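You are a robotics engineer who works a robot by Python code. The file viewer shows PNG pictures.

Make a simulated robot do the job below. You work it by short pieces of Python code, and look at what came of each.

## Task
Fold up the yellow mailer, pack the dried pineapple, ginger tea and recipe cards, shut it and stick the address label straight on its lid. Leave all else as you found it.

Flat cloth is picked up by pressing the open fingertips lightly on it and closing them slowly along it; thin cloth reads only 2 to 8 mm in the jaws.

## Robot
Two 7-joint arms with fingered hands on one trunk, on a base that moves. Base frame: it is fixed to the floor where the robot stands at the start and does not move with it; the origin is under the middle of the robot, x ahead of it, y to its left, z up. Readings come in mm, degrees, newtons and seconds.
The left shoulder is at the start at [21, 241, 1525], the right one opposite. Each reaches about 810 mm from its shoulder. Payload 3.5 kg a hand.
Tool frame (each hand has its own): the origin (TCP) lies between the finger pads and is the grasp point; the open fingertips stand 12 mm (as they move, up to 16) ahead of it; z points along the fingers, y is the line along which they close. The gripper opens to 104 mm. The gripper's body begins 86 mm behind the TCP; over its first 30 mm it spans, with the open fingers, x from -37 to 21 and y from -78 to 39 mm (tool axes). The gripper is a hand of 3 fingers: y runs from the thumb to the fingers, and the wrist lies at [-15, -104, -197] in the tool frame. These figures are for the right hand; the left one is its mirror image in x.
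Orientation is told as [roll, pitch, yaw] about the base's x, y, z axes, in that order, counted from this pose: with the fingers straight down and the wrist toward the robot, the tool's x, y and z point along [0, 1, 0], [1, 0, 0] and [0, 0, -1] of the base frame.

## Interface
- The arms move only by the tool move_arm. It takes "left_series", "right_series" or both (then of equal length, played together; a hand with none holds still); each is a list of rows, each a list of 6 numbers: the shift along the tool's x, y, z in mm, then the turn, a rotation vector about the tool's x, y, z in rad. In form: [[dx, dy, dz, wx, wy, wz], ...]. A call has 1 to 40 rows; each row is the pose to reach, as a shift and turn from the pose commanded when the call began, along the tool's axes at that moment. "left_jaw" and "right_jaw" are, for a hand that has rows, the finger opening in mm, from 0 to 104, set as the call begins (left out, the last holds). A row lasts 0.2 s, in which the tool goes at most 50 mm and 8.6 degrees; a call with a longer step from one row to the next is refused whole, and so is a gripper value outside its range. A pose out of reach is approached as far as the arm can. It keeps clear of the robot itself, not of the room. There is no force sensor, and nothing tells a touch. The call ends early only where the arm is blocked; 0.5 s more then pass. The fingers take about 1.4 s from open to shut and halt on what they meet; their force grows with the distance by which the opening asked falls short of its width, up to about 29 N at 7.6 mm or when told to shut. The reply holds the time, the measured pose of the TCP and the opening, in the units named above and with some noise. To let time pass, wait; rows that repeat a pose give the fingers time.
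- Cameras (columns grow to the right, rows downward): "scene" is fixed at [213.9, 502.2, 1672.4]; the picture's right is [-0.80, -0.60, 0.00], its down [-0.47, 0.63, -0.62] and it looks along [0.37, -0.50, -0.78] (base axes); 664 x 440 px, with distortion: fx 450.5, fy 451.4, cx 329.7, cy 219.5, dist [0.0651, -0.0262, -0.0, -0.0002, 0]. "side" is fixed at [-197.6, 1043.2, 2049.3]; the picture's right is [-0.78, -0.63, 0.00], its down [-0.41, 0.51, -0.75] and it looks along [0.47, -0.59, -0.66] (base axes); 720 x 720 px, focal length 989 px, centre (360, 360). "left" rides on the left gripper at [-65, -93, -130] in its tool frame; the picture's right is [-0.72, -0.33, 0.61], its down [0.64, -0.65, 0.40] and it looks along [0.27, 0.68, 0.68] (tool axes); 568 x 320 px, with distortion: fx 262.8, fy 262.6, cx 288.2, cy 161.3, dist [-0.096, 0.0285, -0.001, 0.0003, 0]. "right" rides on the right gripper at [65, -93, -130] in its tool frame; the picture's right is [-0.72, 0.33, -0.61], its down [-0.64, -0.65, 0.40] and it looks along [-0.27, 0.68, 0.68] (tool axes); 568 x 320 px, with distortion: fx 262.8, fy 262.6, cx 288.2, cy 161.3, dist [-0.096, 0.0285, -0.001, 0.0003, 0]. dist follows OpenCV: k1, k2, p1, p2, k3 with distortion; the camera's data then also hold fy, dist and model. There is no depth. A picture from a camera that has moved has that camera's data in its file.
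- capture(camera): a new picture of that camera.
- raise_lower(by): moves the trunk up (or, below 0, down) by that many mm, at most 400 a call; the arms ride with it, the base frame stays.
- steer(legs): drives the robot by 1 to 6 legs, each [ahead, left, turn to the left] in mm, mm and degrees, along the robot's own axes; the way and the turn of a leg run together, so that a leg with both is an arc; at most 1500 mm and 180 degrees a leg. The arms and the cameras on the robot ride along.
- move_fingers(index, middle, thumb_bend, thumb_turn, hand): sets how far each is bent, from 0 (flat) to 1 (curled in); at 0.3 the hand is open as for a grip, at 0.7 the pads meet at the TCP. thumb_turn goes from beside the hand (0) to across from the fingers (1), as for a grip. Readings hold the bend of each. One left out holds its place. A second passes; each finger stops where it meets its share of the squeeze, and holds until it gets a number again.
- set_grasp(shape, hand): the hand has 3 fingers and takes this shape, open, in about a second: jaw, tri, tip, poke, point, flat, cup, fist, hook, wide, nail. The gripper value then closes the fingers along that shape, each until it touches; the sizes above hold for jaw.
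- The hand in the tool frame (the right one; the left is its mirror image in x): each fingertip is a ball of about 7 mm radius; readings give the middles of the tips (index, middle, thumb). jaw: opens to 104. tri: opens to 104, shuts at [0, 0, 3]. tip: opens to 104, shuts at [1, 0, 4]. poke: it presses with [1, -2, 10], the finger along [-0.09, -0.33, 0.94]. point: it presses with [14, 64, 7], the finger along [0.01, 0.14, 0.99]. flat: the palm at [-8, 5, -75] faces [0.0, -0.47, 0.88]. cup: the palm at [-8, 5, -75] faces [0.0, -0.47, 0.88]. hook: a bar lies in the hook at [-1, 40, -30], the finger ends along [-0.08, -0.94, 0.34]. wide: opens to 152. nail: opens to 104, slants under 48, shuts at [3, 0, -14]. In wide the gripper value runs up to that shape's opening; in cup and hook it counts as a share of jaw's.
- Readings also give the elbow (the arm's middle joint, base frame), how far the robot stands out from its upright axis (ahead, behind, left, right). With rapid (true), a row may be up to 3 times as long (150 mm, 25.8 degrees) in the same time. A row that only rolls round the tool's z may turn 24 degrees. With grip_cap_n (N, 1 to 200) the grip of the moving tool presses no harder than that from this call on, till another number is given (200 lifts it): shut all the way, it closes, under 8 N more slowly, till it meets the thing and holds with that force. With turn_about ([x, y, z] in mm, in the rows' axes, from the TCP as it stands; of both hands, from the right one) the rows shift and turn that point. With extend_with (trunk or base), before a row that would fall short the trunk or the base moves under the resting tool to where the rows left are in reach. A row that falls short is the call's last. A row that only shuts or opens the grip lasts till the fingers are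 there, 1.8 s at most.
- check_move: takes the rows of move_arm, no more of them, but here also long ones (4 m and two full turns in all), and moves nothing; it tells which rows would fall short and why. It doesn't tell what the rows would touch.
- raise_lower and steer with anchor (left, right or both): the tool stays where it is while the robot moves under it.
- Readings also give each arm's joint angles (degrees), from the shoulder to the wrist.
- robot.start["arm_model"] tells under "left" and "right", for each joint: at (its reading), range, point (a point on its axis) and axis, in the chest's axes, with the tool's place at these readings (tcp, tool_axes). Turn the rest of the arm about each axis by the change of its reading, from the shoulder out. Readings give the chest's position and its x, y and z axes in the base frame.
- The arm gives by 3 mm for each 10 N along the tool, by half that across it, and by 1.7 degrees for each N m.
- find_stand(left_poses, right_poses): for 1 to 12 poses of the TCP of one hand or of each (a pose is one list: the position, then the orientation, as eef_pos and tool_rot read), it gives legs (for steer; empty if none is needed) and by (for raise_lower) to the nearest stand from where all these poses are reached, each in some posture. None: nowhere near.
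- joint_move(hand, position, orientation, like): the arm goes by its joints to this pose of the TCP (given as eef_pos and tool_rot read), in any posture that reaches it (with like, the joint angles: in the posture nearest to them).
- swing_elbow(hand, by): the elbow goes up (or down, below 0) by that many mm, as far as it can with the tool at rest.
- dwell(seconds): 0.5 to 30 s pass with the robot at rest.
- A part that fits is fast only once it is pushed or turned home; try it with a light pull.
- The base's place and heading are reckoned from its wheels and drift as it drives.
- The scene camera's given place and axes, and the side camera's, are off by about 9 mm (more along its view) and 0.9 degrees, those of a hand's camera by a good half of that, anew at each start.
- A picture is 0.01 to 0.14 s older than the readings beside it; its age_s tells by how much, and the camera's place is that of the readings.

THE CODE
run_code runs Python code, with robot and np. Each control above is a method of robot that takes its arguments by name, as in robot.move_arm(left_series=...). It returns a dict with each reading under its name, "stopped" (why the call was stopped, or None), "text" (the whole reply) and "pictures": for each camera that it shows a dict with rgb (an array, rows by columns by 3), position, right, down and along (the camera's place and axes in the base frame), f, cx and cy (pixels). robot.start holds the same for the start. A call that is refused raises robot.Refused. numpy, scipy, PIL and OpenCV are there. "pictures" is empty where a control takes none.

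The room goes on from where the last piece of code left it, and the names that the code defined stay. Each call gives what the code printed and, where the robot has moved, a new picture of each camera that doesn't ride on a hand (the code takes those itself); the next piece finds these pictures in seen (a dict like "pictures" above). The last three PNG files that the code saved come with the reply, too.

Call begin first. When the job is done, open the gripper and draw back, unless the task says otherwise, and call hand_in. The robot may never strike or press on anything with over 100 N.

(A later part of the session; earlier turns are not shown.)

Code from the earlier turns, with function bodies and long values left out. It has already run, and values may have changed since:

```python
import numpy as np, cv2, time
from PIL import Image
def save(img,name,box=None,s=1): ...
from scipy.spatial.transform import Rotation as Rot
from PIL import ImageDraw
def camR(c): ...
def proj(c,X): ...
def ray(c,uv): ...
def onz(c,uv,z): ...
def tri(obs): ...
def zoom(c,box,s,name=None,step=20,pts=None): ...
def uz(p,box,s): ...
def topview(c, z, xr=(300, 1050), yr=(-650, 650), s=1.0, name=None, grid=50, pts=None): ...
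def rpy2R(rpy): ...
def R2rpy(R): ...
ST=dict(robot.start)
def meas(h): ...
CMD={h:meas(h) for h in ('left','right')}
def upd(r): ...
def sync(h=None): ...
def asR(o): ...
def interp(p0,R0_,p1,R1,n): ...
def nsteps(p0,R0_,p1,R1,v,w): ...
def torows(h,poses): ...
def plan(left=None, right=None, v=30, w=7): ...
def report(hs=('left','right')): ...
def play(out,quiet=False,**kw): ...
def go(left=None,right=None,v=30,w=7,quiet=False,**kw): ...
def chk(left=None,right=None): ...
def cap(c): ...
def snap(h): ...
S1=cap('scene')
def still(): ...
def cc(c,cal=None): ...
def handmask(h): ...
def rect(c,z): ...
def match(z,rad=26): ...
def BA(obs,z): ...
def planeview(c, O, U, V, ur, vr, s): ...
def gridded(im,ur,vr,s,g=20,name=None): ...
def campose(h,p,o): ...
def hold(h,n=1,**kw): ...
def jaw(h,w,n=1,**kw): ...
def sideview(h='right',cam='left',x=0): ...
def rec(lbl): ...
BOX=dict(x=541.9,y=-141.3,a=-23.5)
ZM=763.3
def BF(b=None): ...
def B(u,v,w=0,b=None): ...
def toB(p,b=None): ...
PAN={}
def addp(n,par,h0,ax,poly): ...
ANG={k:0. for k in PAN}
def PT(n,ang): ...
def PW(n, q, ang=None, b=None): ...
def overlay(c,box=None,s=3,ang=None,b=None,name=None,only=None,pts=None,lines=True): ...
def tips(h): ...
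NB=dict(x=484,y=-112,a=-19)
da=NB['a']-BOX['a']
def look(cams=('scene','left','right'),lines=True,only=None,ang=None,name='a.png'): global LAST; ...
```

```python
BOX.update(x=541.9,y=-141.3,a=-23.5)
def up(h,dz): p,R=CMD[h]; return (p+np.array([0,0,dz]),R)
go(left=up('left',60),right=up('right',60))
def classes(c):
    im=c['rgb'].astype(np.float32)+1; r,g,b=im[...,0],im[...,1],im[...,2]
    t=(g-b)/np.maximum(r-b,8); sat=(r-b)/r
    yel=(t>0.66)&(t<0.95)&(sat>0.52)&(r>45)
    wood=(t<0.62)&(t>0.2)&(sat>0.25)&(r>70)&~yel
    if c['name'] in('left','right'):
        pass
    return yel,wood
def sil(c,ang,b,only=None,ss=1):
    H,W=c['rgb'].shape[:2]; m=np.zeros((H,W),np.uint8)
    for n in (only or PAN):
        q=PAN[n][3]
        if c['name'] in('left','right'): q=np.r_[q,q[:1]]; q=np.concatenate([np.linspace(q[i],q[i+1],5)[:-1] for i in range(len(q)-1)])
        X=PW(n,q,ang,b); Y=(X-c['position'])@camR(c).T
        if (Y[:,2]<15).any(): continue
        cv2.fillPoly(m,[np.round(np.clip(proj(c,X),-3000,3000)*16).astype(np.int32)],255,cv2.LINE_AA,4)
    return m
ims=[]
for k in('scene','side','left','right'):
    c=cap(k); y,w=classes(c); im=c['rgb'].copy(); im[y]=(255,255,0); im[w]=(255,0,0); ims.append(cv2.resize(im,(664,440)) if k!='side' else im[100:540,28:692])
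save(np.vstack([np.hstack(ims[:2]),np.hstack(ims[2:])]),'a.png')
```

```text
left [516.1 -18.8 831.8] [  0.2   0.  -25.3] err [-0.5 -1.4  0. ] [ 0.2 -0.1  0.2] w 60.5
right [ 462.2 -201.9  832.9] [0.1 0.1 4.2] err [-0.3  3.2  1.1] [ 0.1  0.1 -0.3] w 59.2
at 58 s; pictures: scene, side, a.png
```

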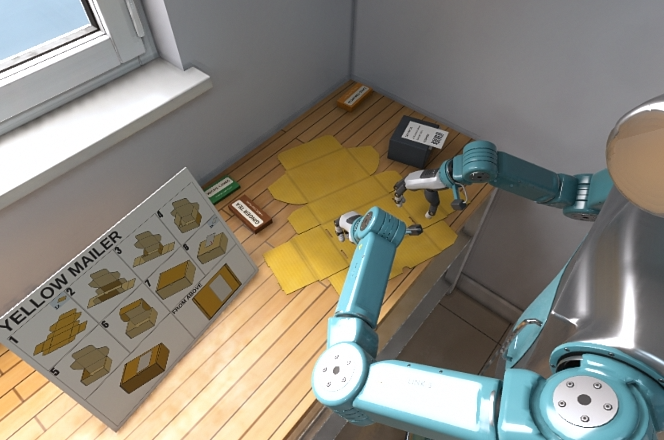

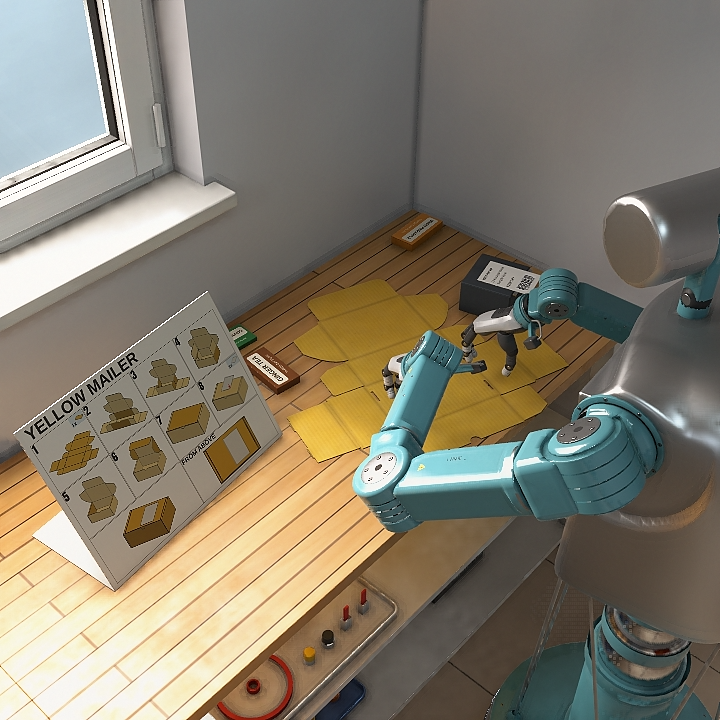

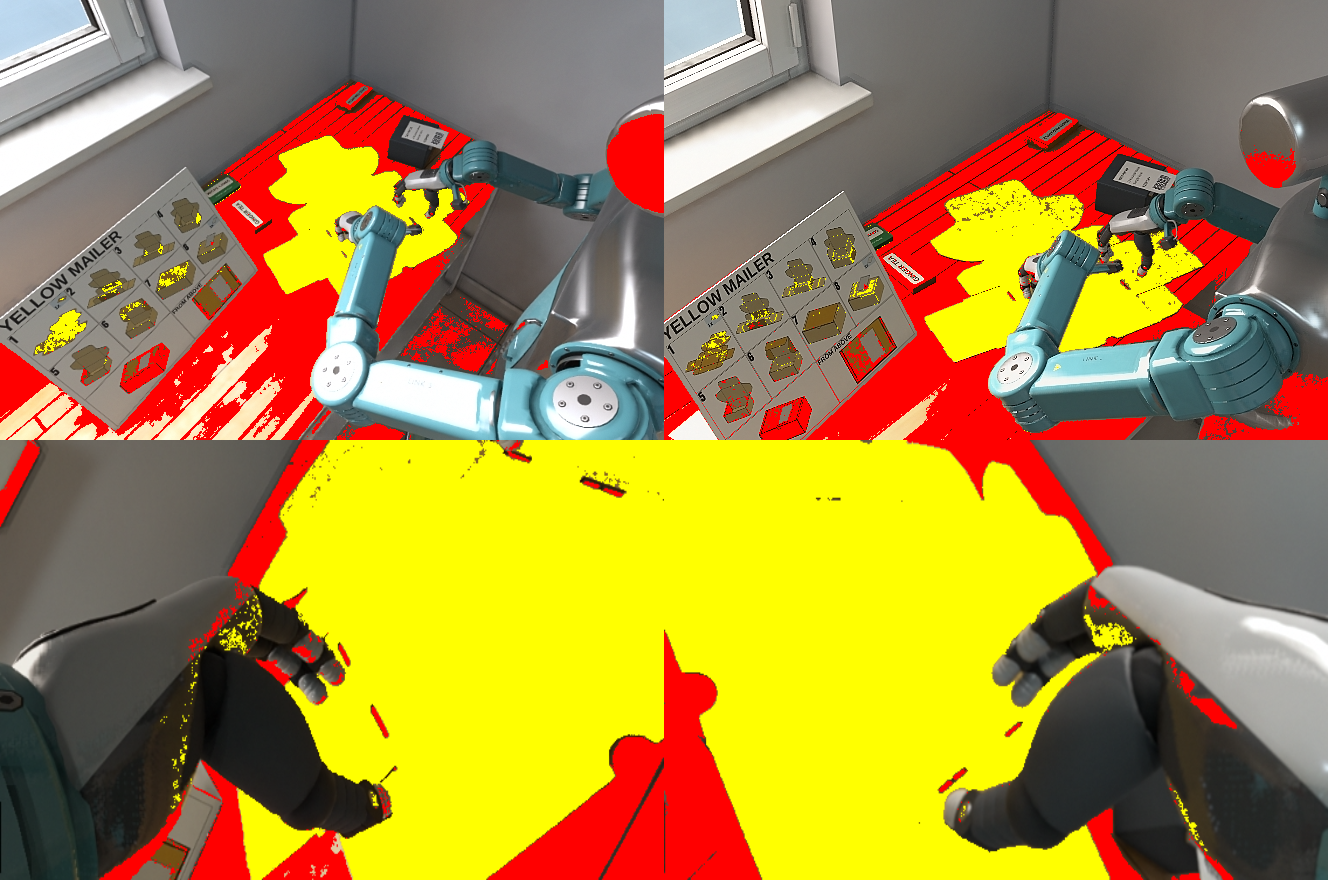

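```python
def capall(cams=('scene','side','left','right')):
    global LAST
    LAST={k:cap(k) for k in cams}; return LAST
def fit(free,cams=None,pics=None,pose=True,apply=True,prior=15):
    pics=pics or LAST; data=[]
    for k in (cams or pics):
        c=cc(pics[k]); y,w=classes(c)
        if k in('left','right'): hm=handmask(k); y&=hm; w&=hm
        near=cv2.dilate(sil(c,ANG,BOX),np.ones((41,41)))>0
        y&=near; w&=near; idx=np.flatnonzero((y|w).ravel())
        if k in('left','right'): idx=idx[::3]
        data.append((c,y.astype(np.float32),(y|w).astype(np.float32),idx))
    x0=np.array([BOX['x'],BOX['y'],BOX['a']]*pose+[ANG[k] for k in free],float)
    def un(x):
        b=dict(BOX); a=dict(ANG)
        if pose: b.update(x=x[0],y=x[1],a=x[2])
        a.update(zip(free,x[3*pose:])); return a,b
    def res(x,sg):
        a,b=un(x); out=[]
        for c,y,v,idx in data:
            d=(sil(c,a,b).astype(np.float32)/255-y)*v
            out.append(cv2.GaussianBlur(d,(0,0),sg).ravel()[idx])
        return np.r_[np.concatenate(out),(x-x0)/prior*.5]
    x=x0.copy(); st=np.array([1,1,.3]*pose+[1.5]*len(free))
    for sg in(6,6,4,3,2,1.5,1.5,1.2):
        r0=res(x,sg); J=np.stack([(res(x+np.eye(len(x))[i]*st[i],sg)-res(x-np.eye(len(x))[i]*st[i],sg))/(2*st[i]) for i in range(len(x))],1)
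        dx=-np.linalg.solve(J.T@J+1e-3*np.eye(len(x)),J.T@r0); dx=np.clip(dx,-12,12)
        for f in(2,1,.5,.2):
            if (res(x+f*dx,sg)**2).sum()<(r0**2).sum(): x=x+f*dx; break
    a,b=un(x)
    if apply: ANG.update({k:float(v) for k,v in a.items()}); BOX.update({k:float(v) for k,v in b.items()})
    print('fit',{k:round(float(v),1) for k,v in b.items()},{k:round(float(a[k]),1) for k in free},'cost',round(float((res(x,1.2)**2).sum())))
def show(lines=True,only=None,ang=None,name='a.png',ctr=(0,40,40),pts=None):
    ims=[]
    for k,(w,s) in (('scene',(237,3)),('side',(284,2.5))):
        u,v=proj(cc(LAST[k]),B(*ctr))[0].astype(int); h=int(w*.8)
        ims.append(np.array(overlay(LAST[k],(u-w//2,v-h//2,u-w//2+w,v-h//2+h),s,ang=ang,only=only,lines=lines,pts=pts).resize((710,568))))
    top=np.hstack(ims)
    bot=np.hstack([np.array(overlay(LAST[k],None,1.25,ang=ang,only=only,lines=lines,pts=pts)) for k in('left','right')])
    Image.fromarray(np.vstack([top,bot])).save(name)
def look(**kw): capall(); show(**kw)
capall(); t0=time.time(); fit([]); print(time.time()-t0); show()
```

```text
fit {'x': 540.9, 'y': -140.9, 'a': -23.1} {} cost 213
10.679571390151978
at 58 s; pictures: a.png
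```

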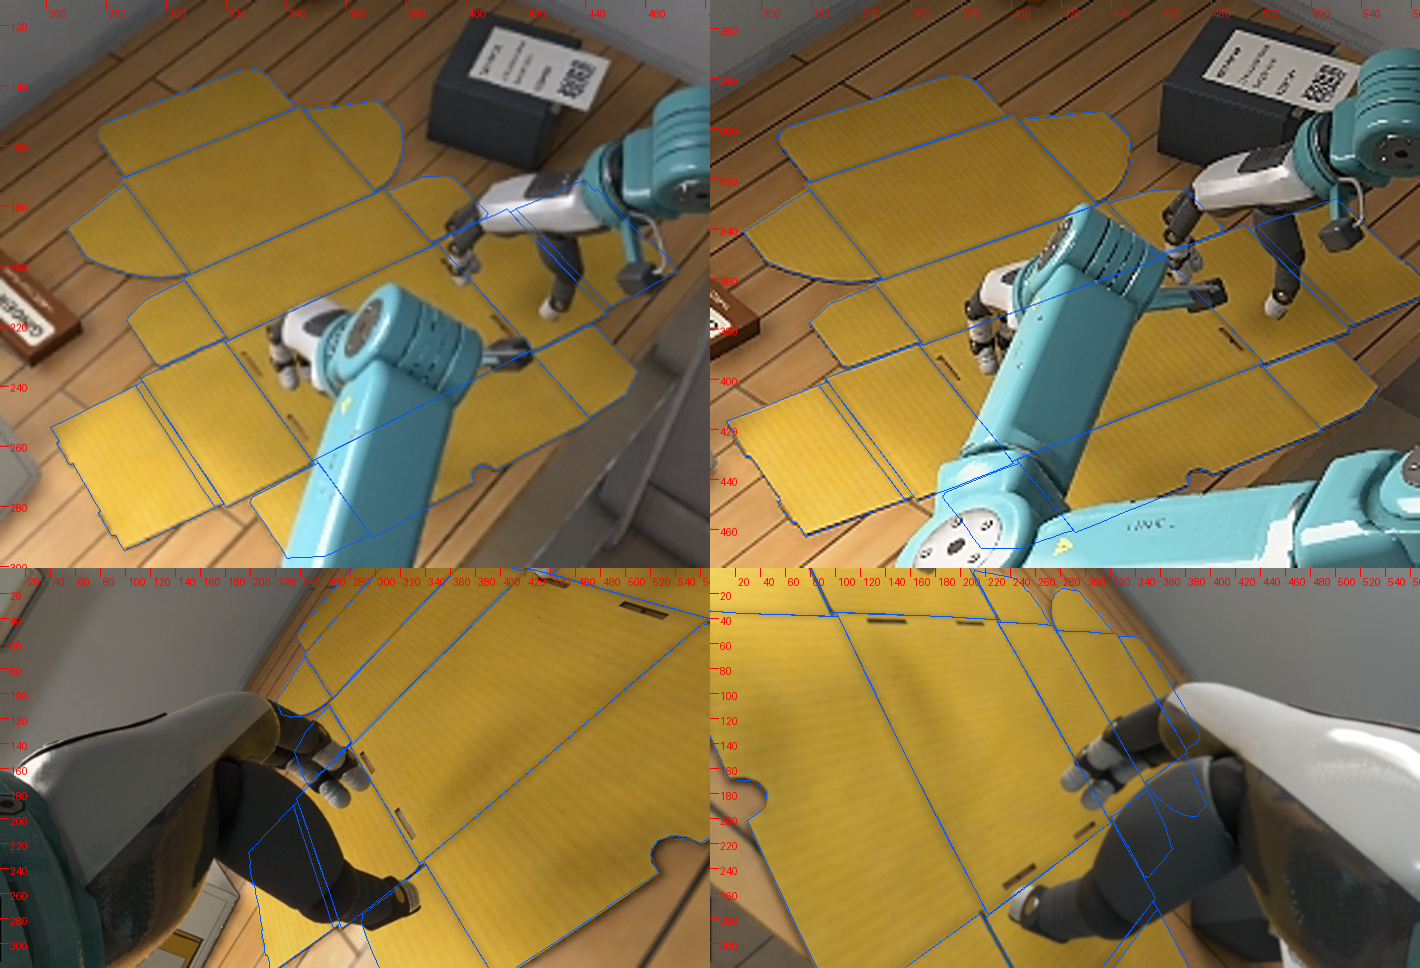

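```python
def RB(yaw=0,pitch=0,roll=0,b=None): return rpy2R([roll,pitch,(b or BOX)['a']+yaw])
def at(P_,tool,R): return (np.array(P_,float)-R@np.array(tool,float),R)
def shape(h,s,w=None):
    upd(robot.set_grasp(shape=s,hand=h))
    if w is not None: jaw(h,w)
    print(h,s,ST[h+'_bend'],ST[h+'_fingertips'])
def fingers(h,**k):
    upd(robot.move_fingers(hand=h,**k)); print(h,ST[h+'_bend'],ST[h+'_fingertips'])
shape('left','nail',40); fingers('left',index=0.0)
TH=np.array(ST['left_fingertips'][2])
go(right=[(B(80,25,40),RB(15)),(B(80,25,8.5),RB(15))],left=[at(B(-55,-168,50),TH,RB()),at(B(-55,-168,14),TH,RB())])
for w in [11,9,7.5,6,4.5]:
    go(left=at(B(-55,-168,w),TH,RB()),quiet=True); print(w,toB(tips('left')[2]).round(1),ST['left_fingertips'][2])
look(lines=False,ctr=(0,-80,20))
```

```text
left nail [0.66, 0.93, 0.43, 1.0] [[-0.7, 25.3, -13.7], [8.5, -4.0, -47.3], [-1.2, -25.7, -14.5]]
left [0.31, 0.93, 0.42, 1.0] [[-8.4, 63.5, -7.5], [8.5, -4.0, -47.3], [-0.8, -27.9, -15.3]]
left [433.8 -34.5 761.6] [  0.   -0.1 -23.3] err [-0.2  0.1 -0.4] [-0.  -0.1 -0.2] w 109.6
right [ 530.9 -221.6  774. ] [ 0.1 -0.1 -8. ] err [-1.6  2.7  2.2] [ 0.1 -0.1  0.1] w 58.6
11 [ -54.8 -167.7   10. ] [-0.8, -27.9, -15.3]
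9 [ -54.9 -167.8    7.4] [-0.8, -27.9, -15.3]
7.5 [ -55.1 -166.5    5.9] [-0.8, -27.9, -15.3]
6 [ -54.  -167.5    6.1] [-0.8, -27.9, -15.3]
4.5 [ -54.  -167.5    5.9] [-0.8, -27.9, -15.3]
at 67 s; pictures: scene, side, a.png
```

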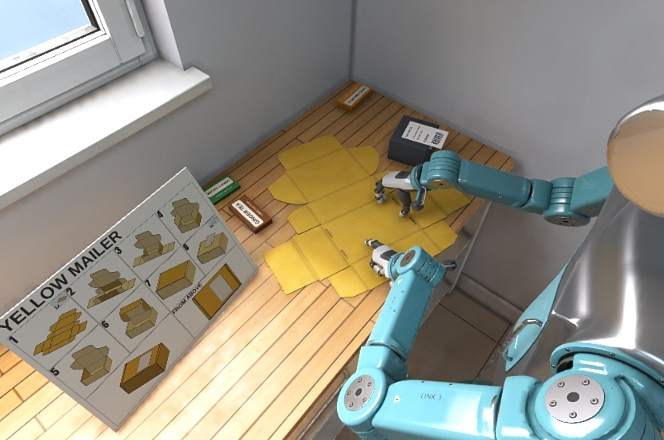

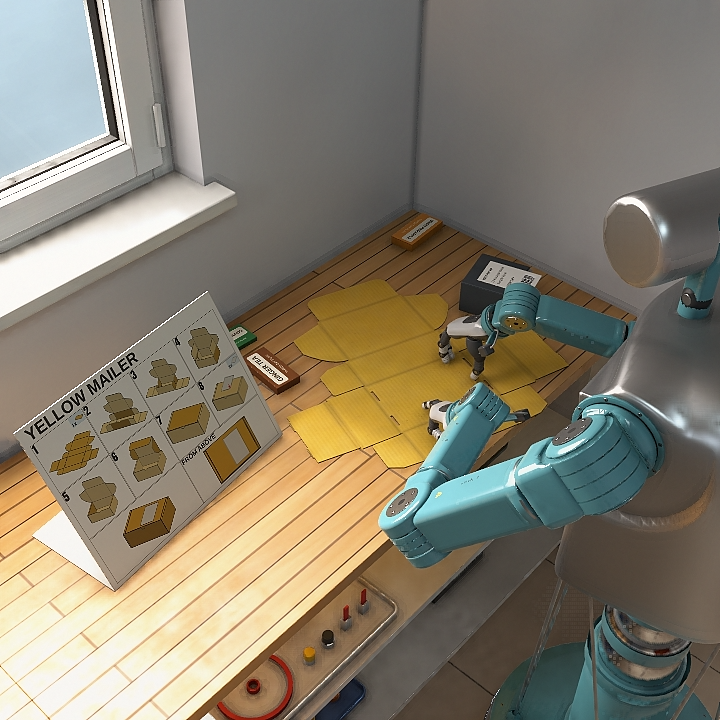

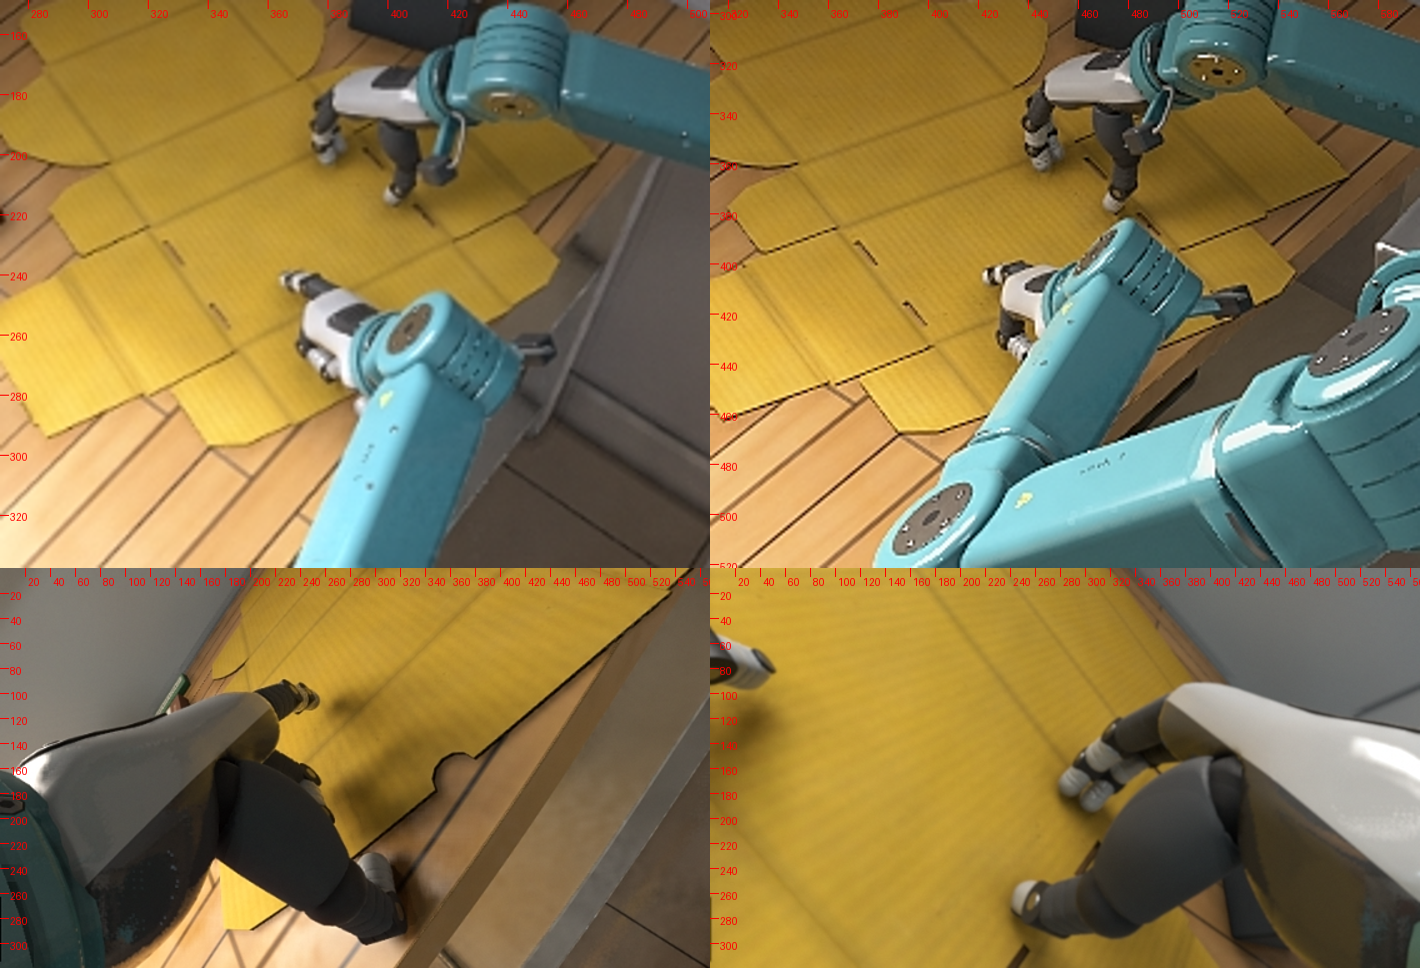

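```python
print(ST['left_bend'],ST['left_fingertips'])
ims=[]
for v in [-160,-156,-152,-147]:
    go(left=at(B(-55,v,5),TH,RB()),quiet=True,v=3); print(v,toB(tips('left')[2]).round(1),ST['left_fingertips'][2])
    ims.append(np.array(zoom(cap('left'),(220,130,420,310),3)))
save(np.vstack([np.hstack(ims[:2]),np.hstack(ims[2:])]),'b.png')
look(ctr=(0,-80,20))
```

```text
[0.0, 0.93, 0.43, 0.95] [[-11.0, 96.0, -24.0], [8.5, -4.0, -47.3], [-0.8, -27.9, -15.3]]
-160 [ -54.7 -160.1    5. ] [-0.8, -27.9, -15.3]
-156 [ -54.9 -156.5    6.4] [-0.8, -27.9, -15.3]
-152 [ -54.9 -155.3    5.1] [-1.3, -30.1, -15.0]
-147 [ -55.9 -150.1    5.2] [-1.3, -30.1, -15.0]
at 70 s; pictures: scene, side, b.png, a.png
```

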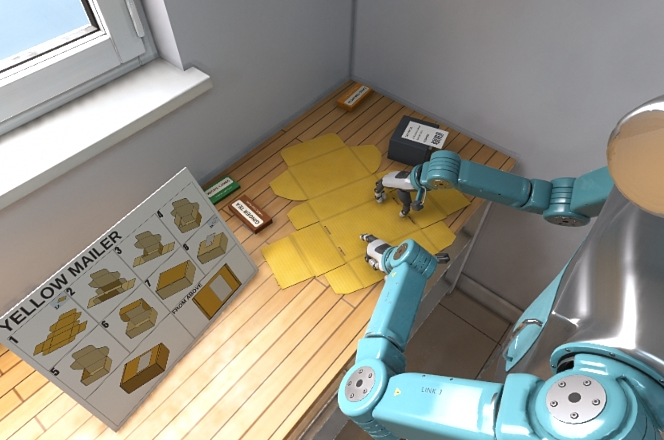

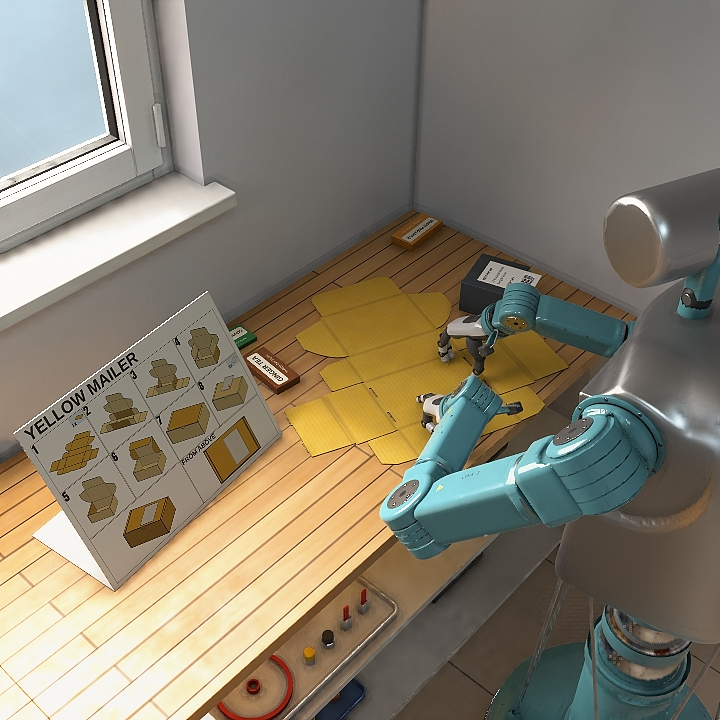

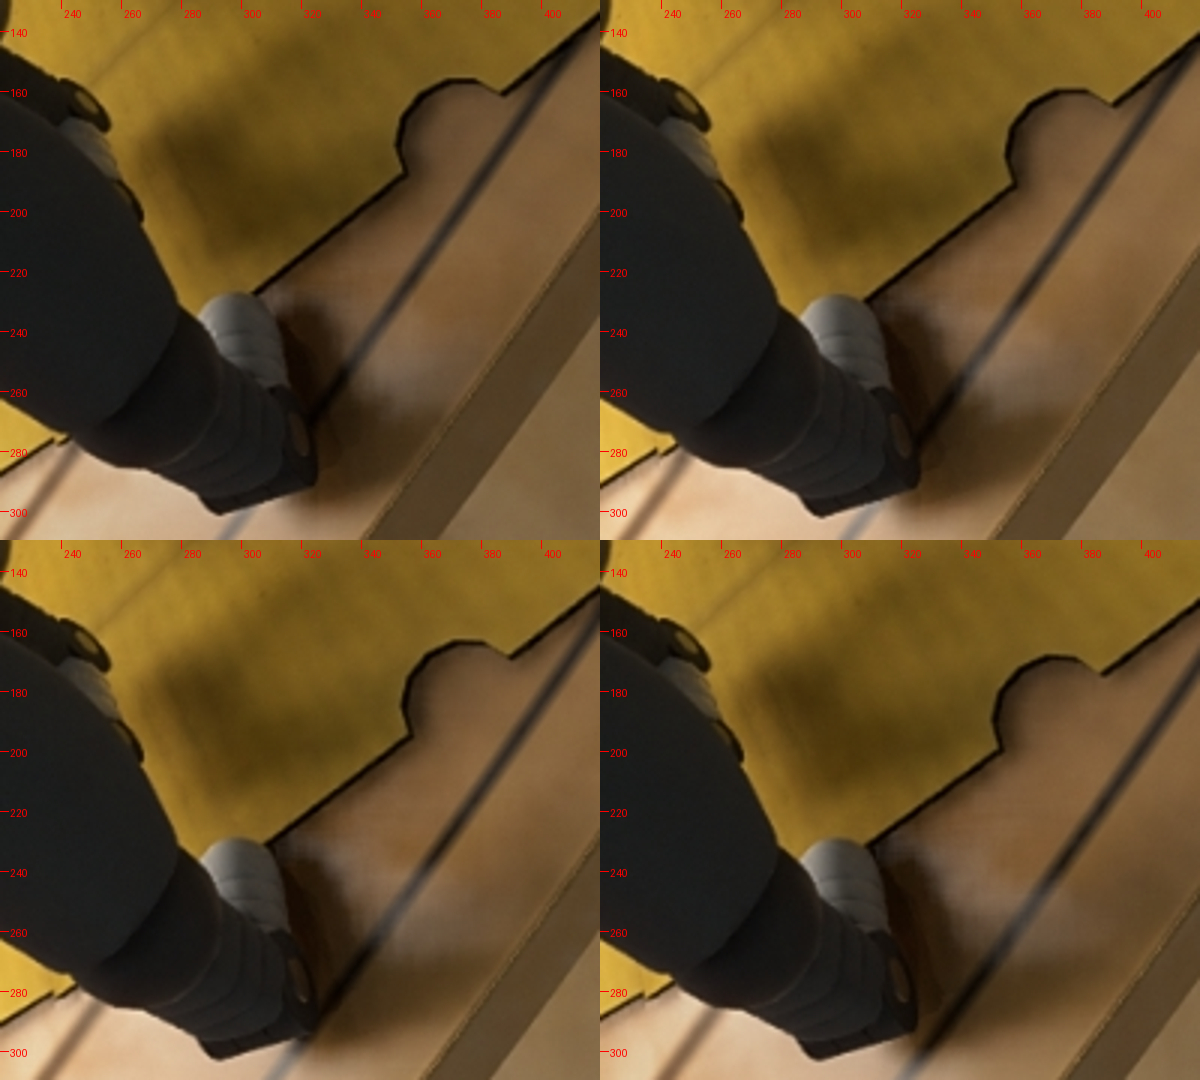

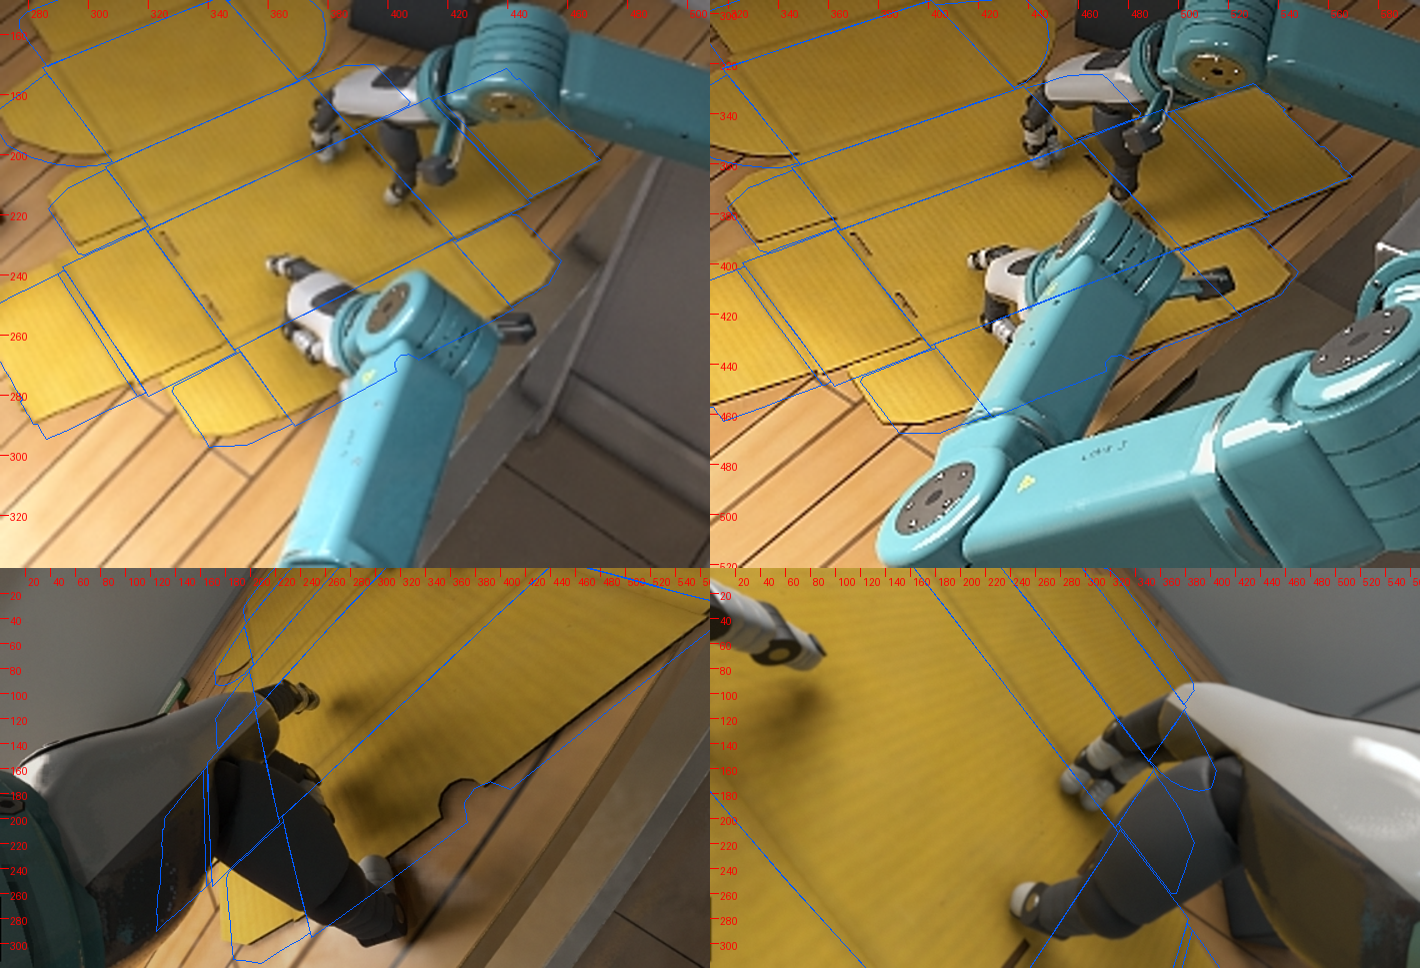

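```python
ims=[]
for v,w in [(-147,8),(-146,12),(-145,17),(-143,24)]:
    go(left=at(B(-55,v,w),TH,RB()),quiet=True,v=3); print(v,toB(tips('left')[2]).round(1),ST['left_fingertips'][2])
    ims.append(np.array(zoom(cap('left'),(220,130,420,310),3)))
save(np.vstack([np.hstack(ims[:2]),np.hstack(ims[2:])]),'b.png')
look(ctr=(0,-80,20))
```

```text
-147 [ -56.2 -149.5    4.8] [0.4, -29.2, -13.0]
-146 [ -52.2 -147.1   13.3] [-1.6, -28.2, -15.6]
-145 [ -53.  -144.8   16.9] [-1.6, -28.2, -15.6]
-143 [ -53.1 -142.3   24.8] [-1.6, -28.2, -15.6]
at 73 s; pictures: scene, side, b.png, a.png
```

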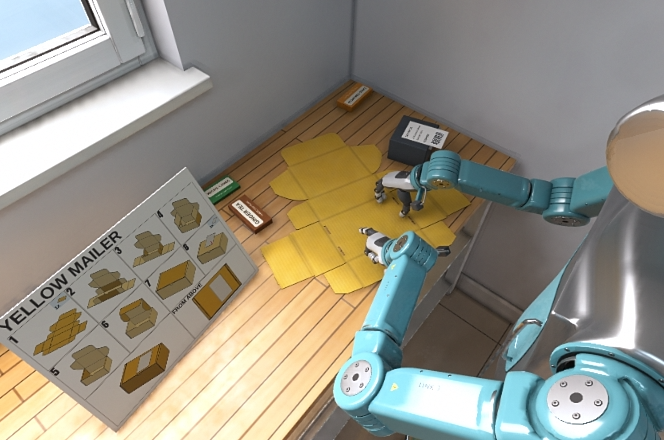

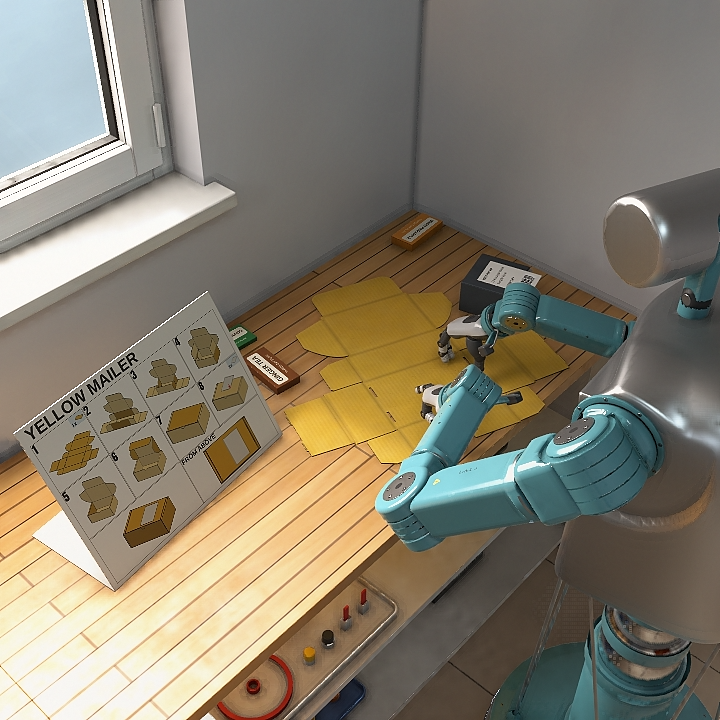

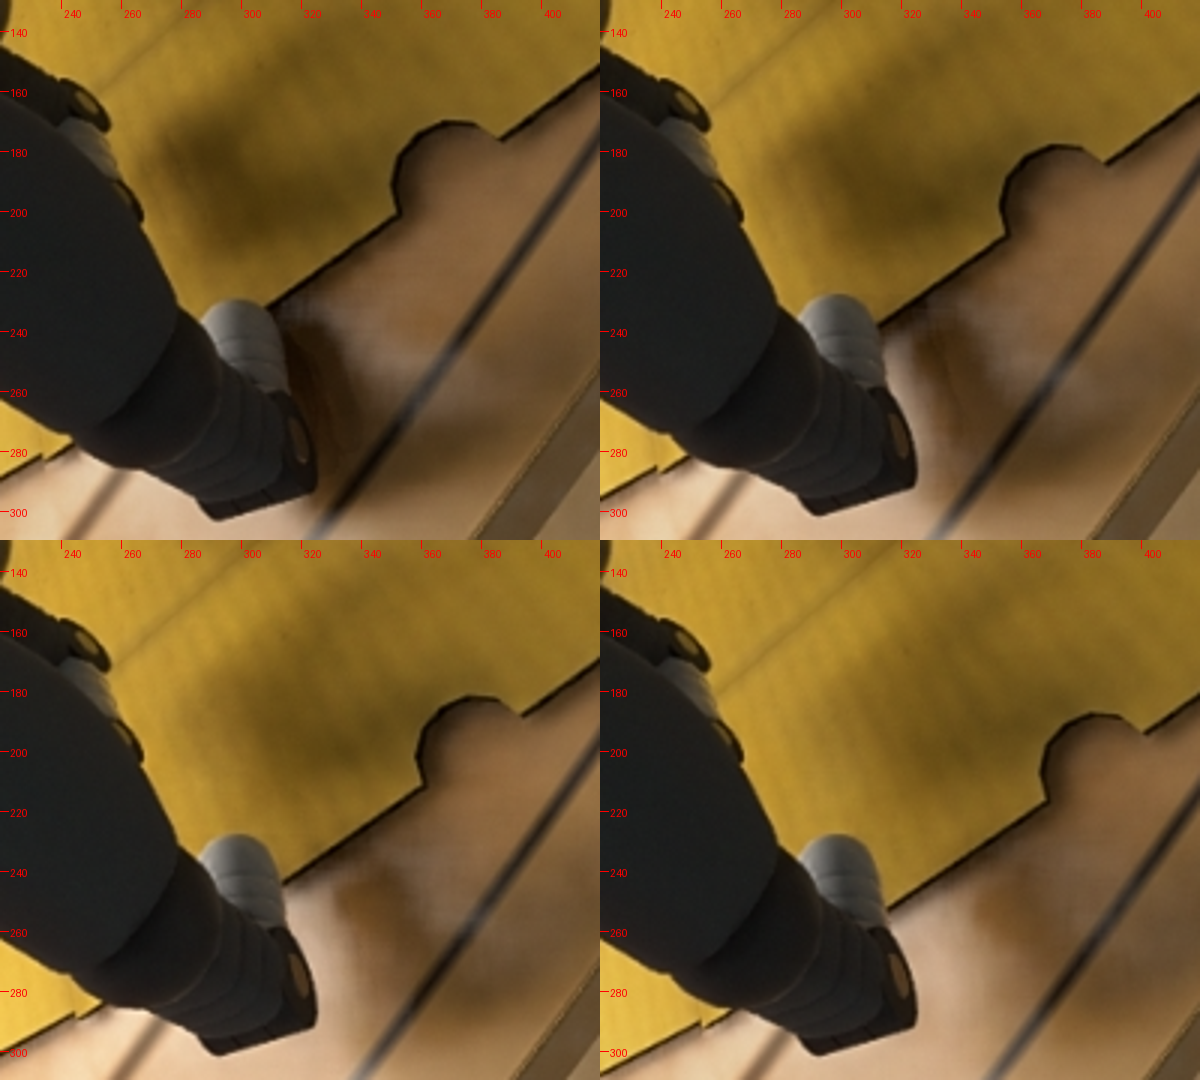

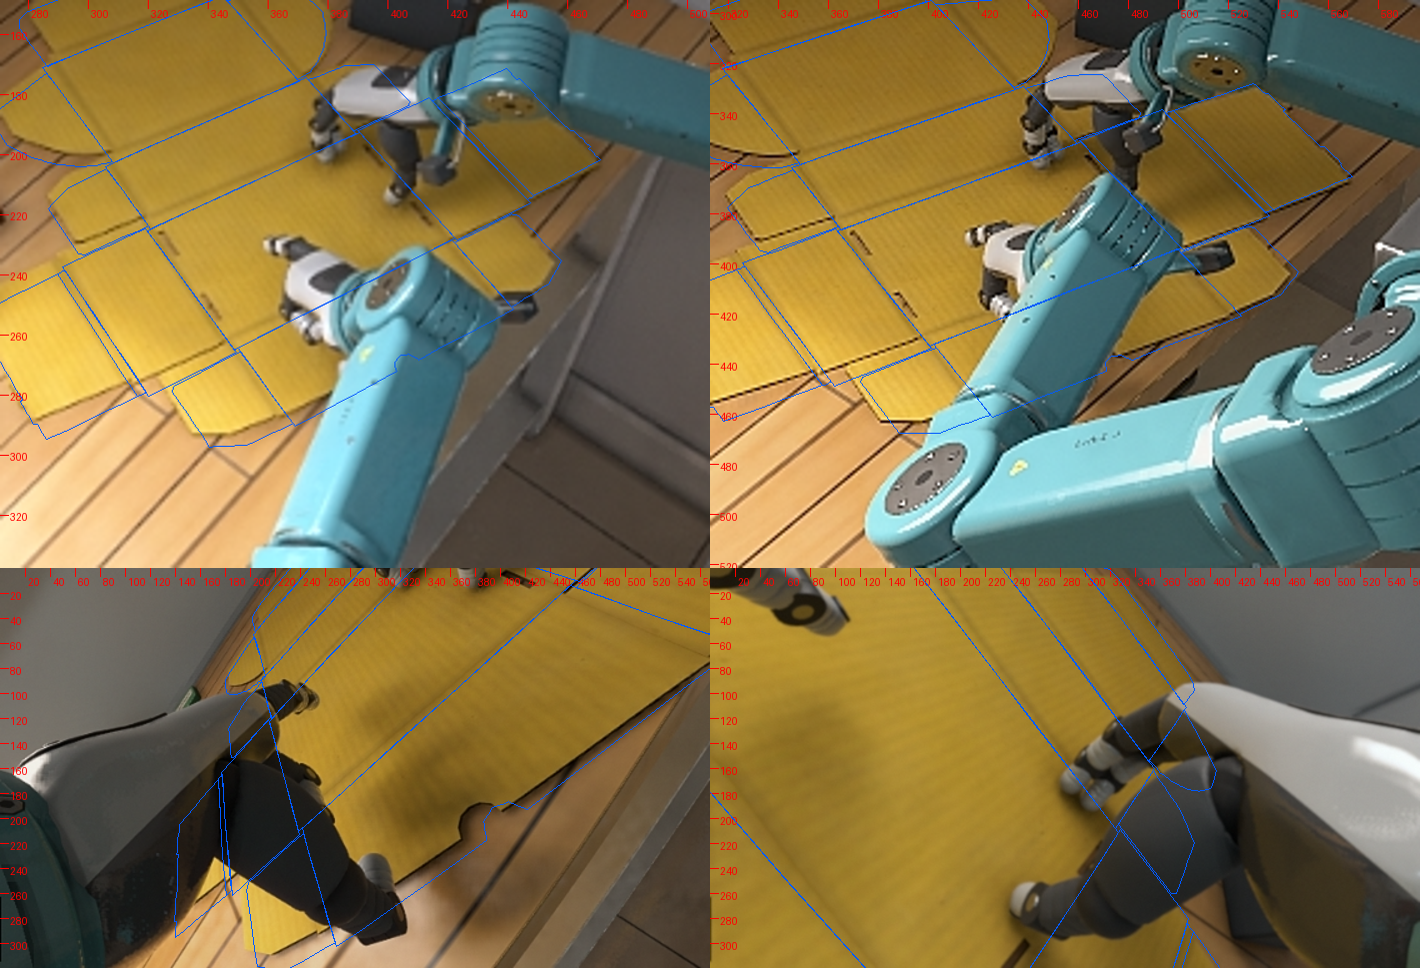

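```python
go(left=up('left',50),right=up('right',60),quiet=True)
shape('left','flat'); shape('right','flat'); still()
capall(); fit([])
print(ST['left_fingertips'],ST['right_fingertips'])
ML=np.array([11.3,101,-11]); MR=np.array([-11.3,101,-11])
go(left=at(B(-90,30,30),ML,RB(-5,10)),right=at(B(90,30,30),MR,RB(20,10)))
for w in [12,9,6,3,0]:
    go(left=at(B(-90,30,w),ML,RB(-5,10)),right=at(B(90,30,w),MR,RB(20,10)),quiet=True)
    print(w,[(round(meas(h)[0][2]-CMD[h][0][2],1),toB(tips(h))[:,2].round(1).tolist()) for h in('left','right')])
look()
```

```text
left flat [0.0, 0.02, 0.73, 0.17] [[-11.0, 96.0, -24.0], [11.4, 103.6, -16.9], [-48.5, 51.7, -46.0]]
right flat [0.04, 0.02, 0.33, 0.11] [[11.6, 92.5, -19.0], [-11.1, 104.7, -17.6], [44.4, 53.3, -46.8]]
fit {'x': 547.1, 'y': -143.4, 'a': -25.7} {} cost 211
[[-11.0, 96.0, -24.0], [11.2, 106.1, -18.8], [-41.2, 56.5, -47.1]] [[11.4, 94.8, -22.7], [-11.4, 105.6, -19.5], [40.8, 57.6, -47.4]]
left [522.2 -33.6 800.5] [ -0.2  10.3 -30.7] err [ 2.  -0.3  0.5] [-0.   0.4  0. ] w 96.2
right [ 431.4 -213.2  800.9] [ 0.2 10.2 -5.6] err [-4.   3.1  0.9] [0.2 0.2 0. ] w 0.0
12 [(np.float64(0.3), [25.6, 18.7, 55.4]), (np.float64(0.1), [23.1, 19.3, 55.4])]
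9 [(np.float64(0.3), [22.8, 15.9, 52.6]), (np.float64(1.0), [21.0, 17.2, 53.3])]
6 [(np.float64(-0.4), [19.1, 12.2, 48.9]), (np.float64(0.6), [17.6, 13.8, 49.9])]
3 [(np.float64(0.5), [16.8, 9.9, 46.6]), (np.float64(2.2), [16.2, 12.4, 48.5])]
0 [(np.float64(0.6), [14.1, 7.2, 43.8]), (np.float64(2.2), [13.2, 9.4, 45.5])]
at 80 s; pictures: scene, side, a.png
```

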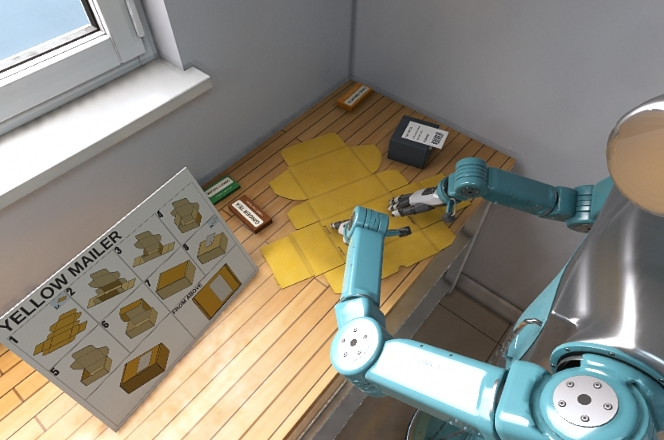

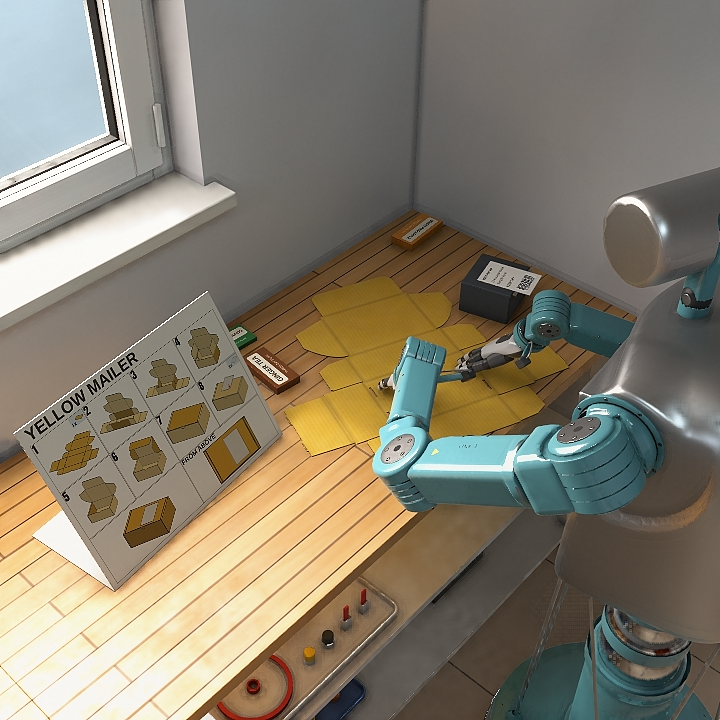

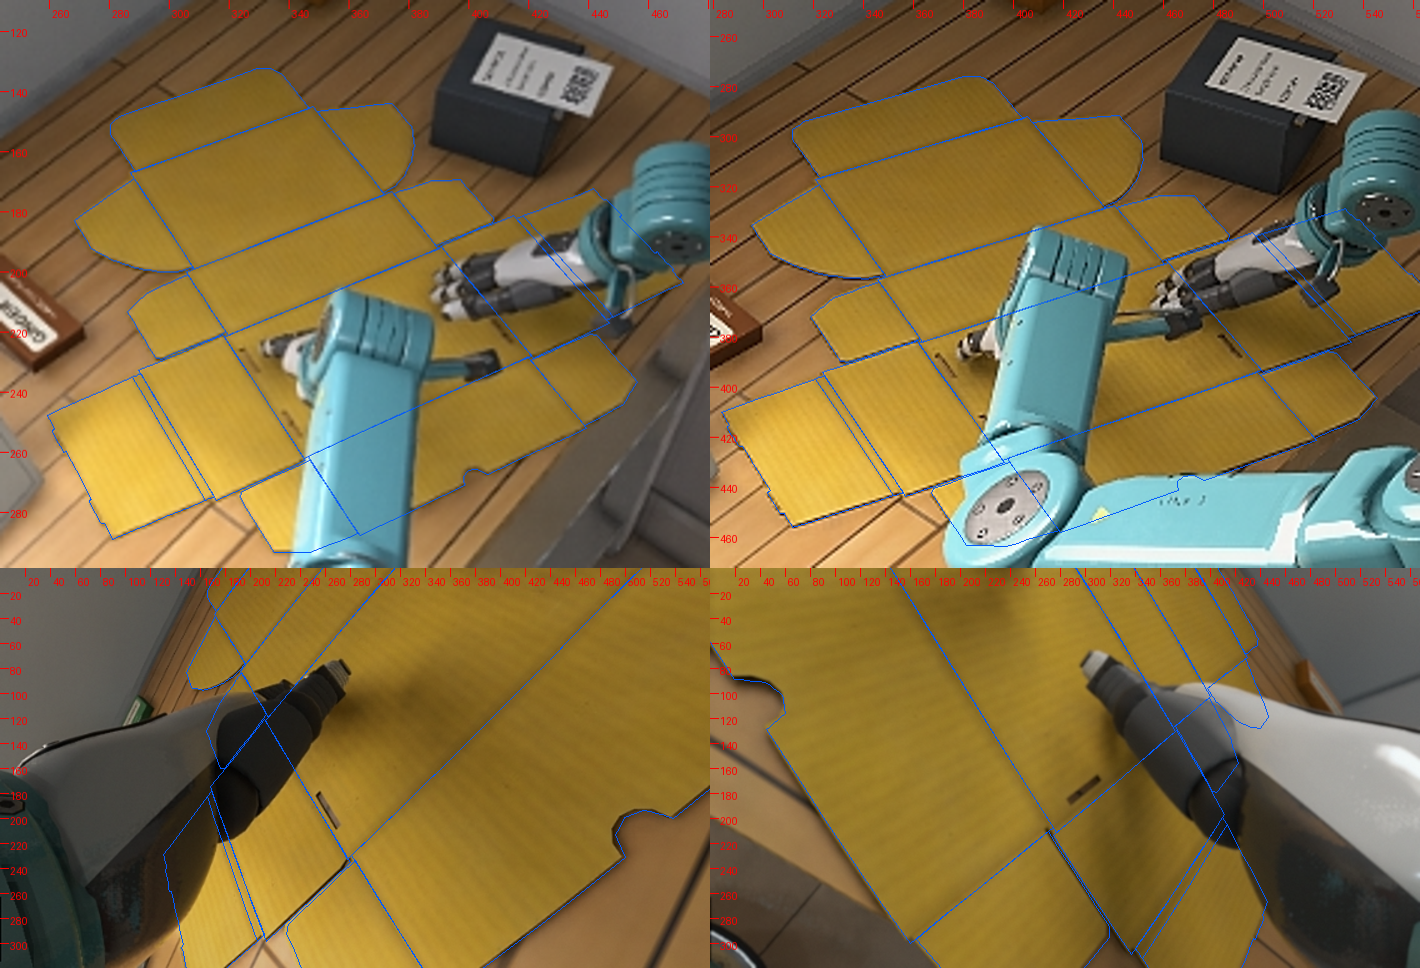

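```python
go(left=at(B(-90,30,-4),ML,RB(-5,10)),right=at(B(90,30,-4),MR,RB(20,10)),quiet=True)
print([(round(meas(h)[0][2]-CMD[h][0][2],1),toB(tips(h))[:,2].round(1).tolist()) for h in('left','right')])
NB=dict(x=BOX['x']-22,y=BOX['y']+12,a=BOX['a']+2)
go(left=at(B(-90,30,-4,NB),ML,RB(-5,10,b=NB)),right=at(B(90,30,-4,NB),MR,RB(20,10,b=NB)),v=5)
print([(round(meas(h)[0][2]-CMD[h][0][2],1),toB(tips(h))[:,2].round(1).tolist()) for h in('left','right')])
look()
```

```text
[(np.float64(0.5), [10.4, 5.7, 40.0]), (np.float64(2.6), [9.9, 7.0, 42.0])]
left [493.6 -22.7 766.7] [ -0.1   9.8 -28.8] err [-0.8 -0.4  0.7] [-0.2 -0.1 -0.1] w 96.2
right [ 414.1 -206.7  766.8] [ 0.   9.4 -3.9] err [-1.9  1.4  0.8] [-0.  -0.6 -0.2] w 0.0
[(np.float64(0.7), [10.7, 4.6, 40.3]), (np.float64(0.8), [9.1, 5.5, 40.9])]
at 83 s; pictures: scene, side, a.png
```

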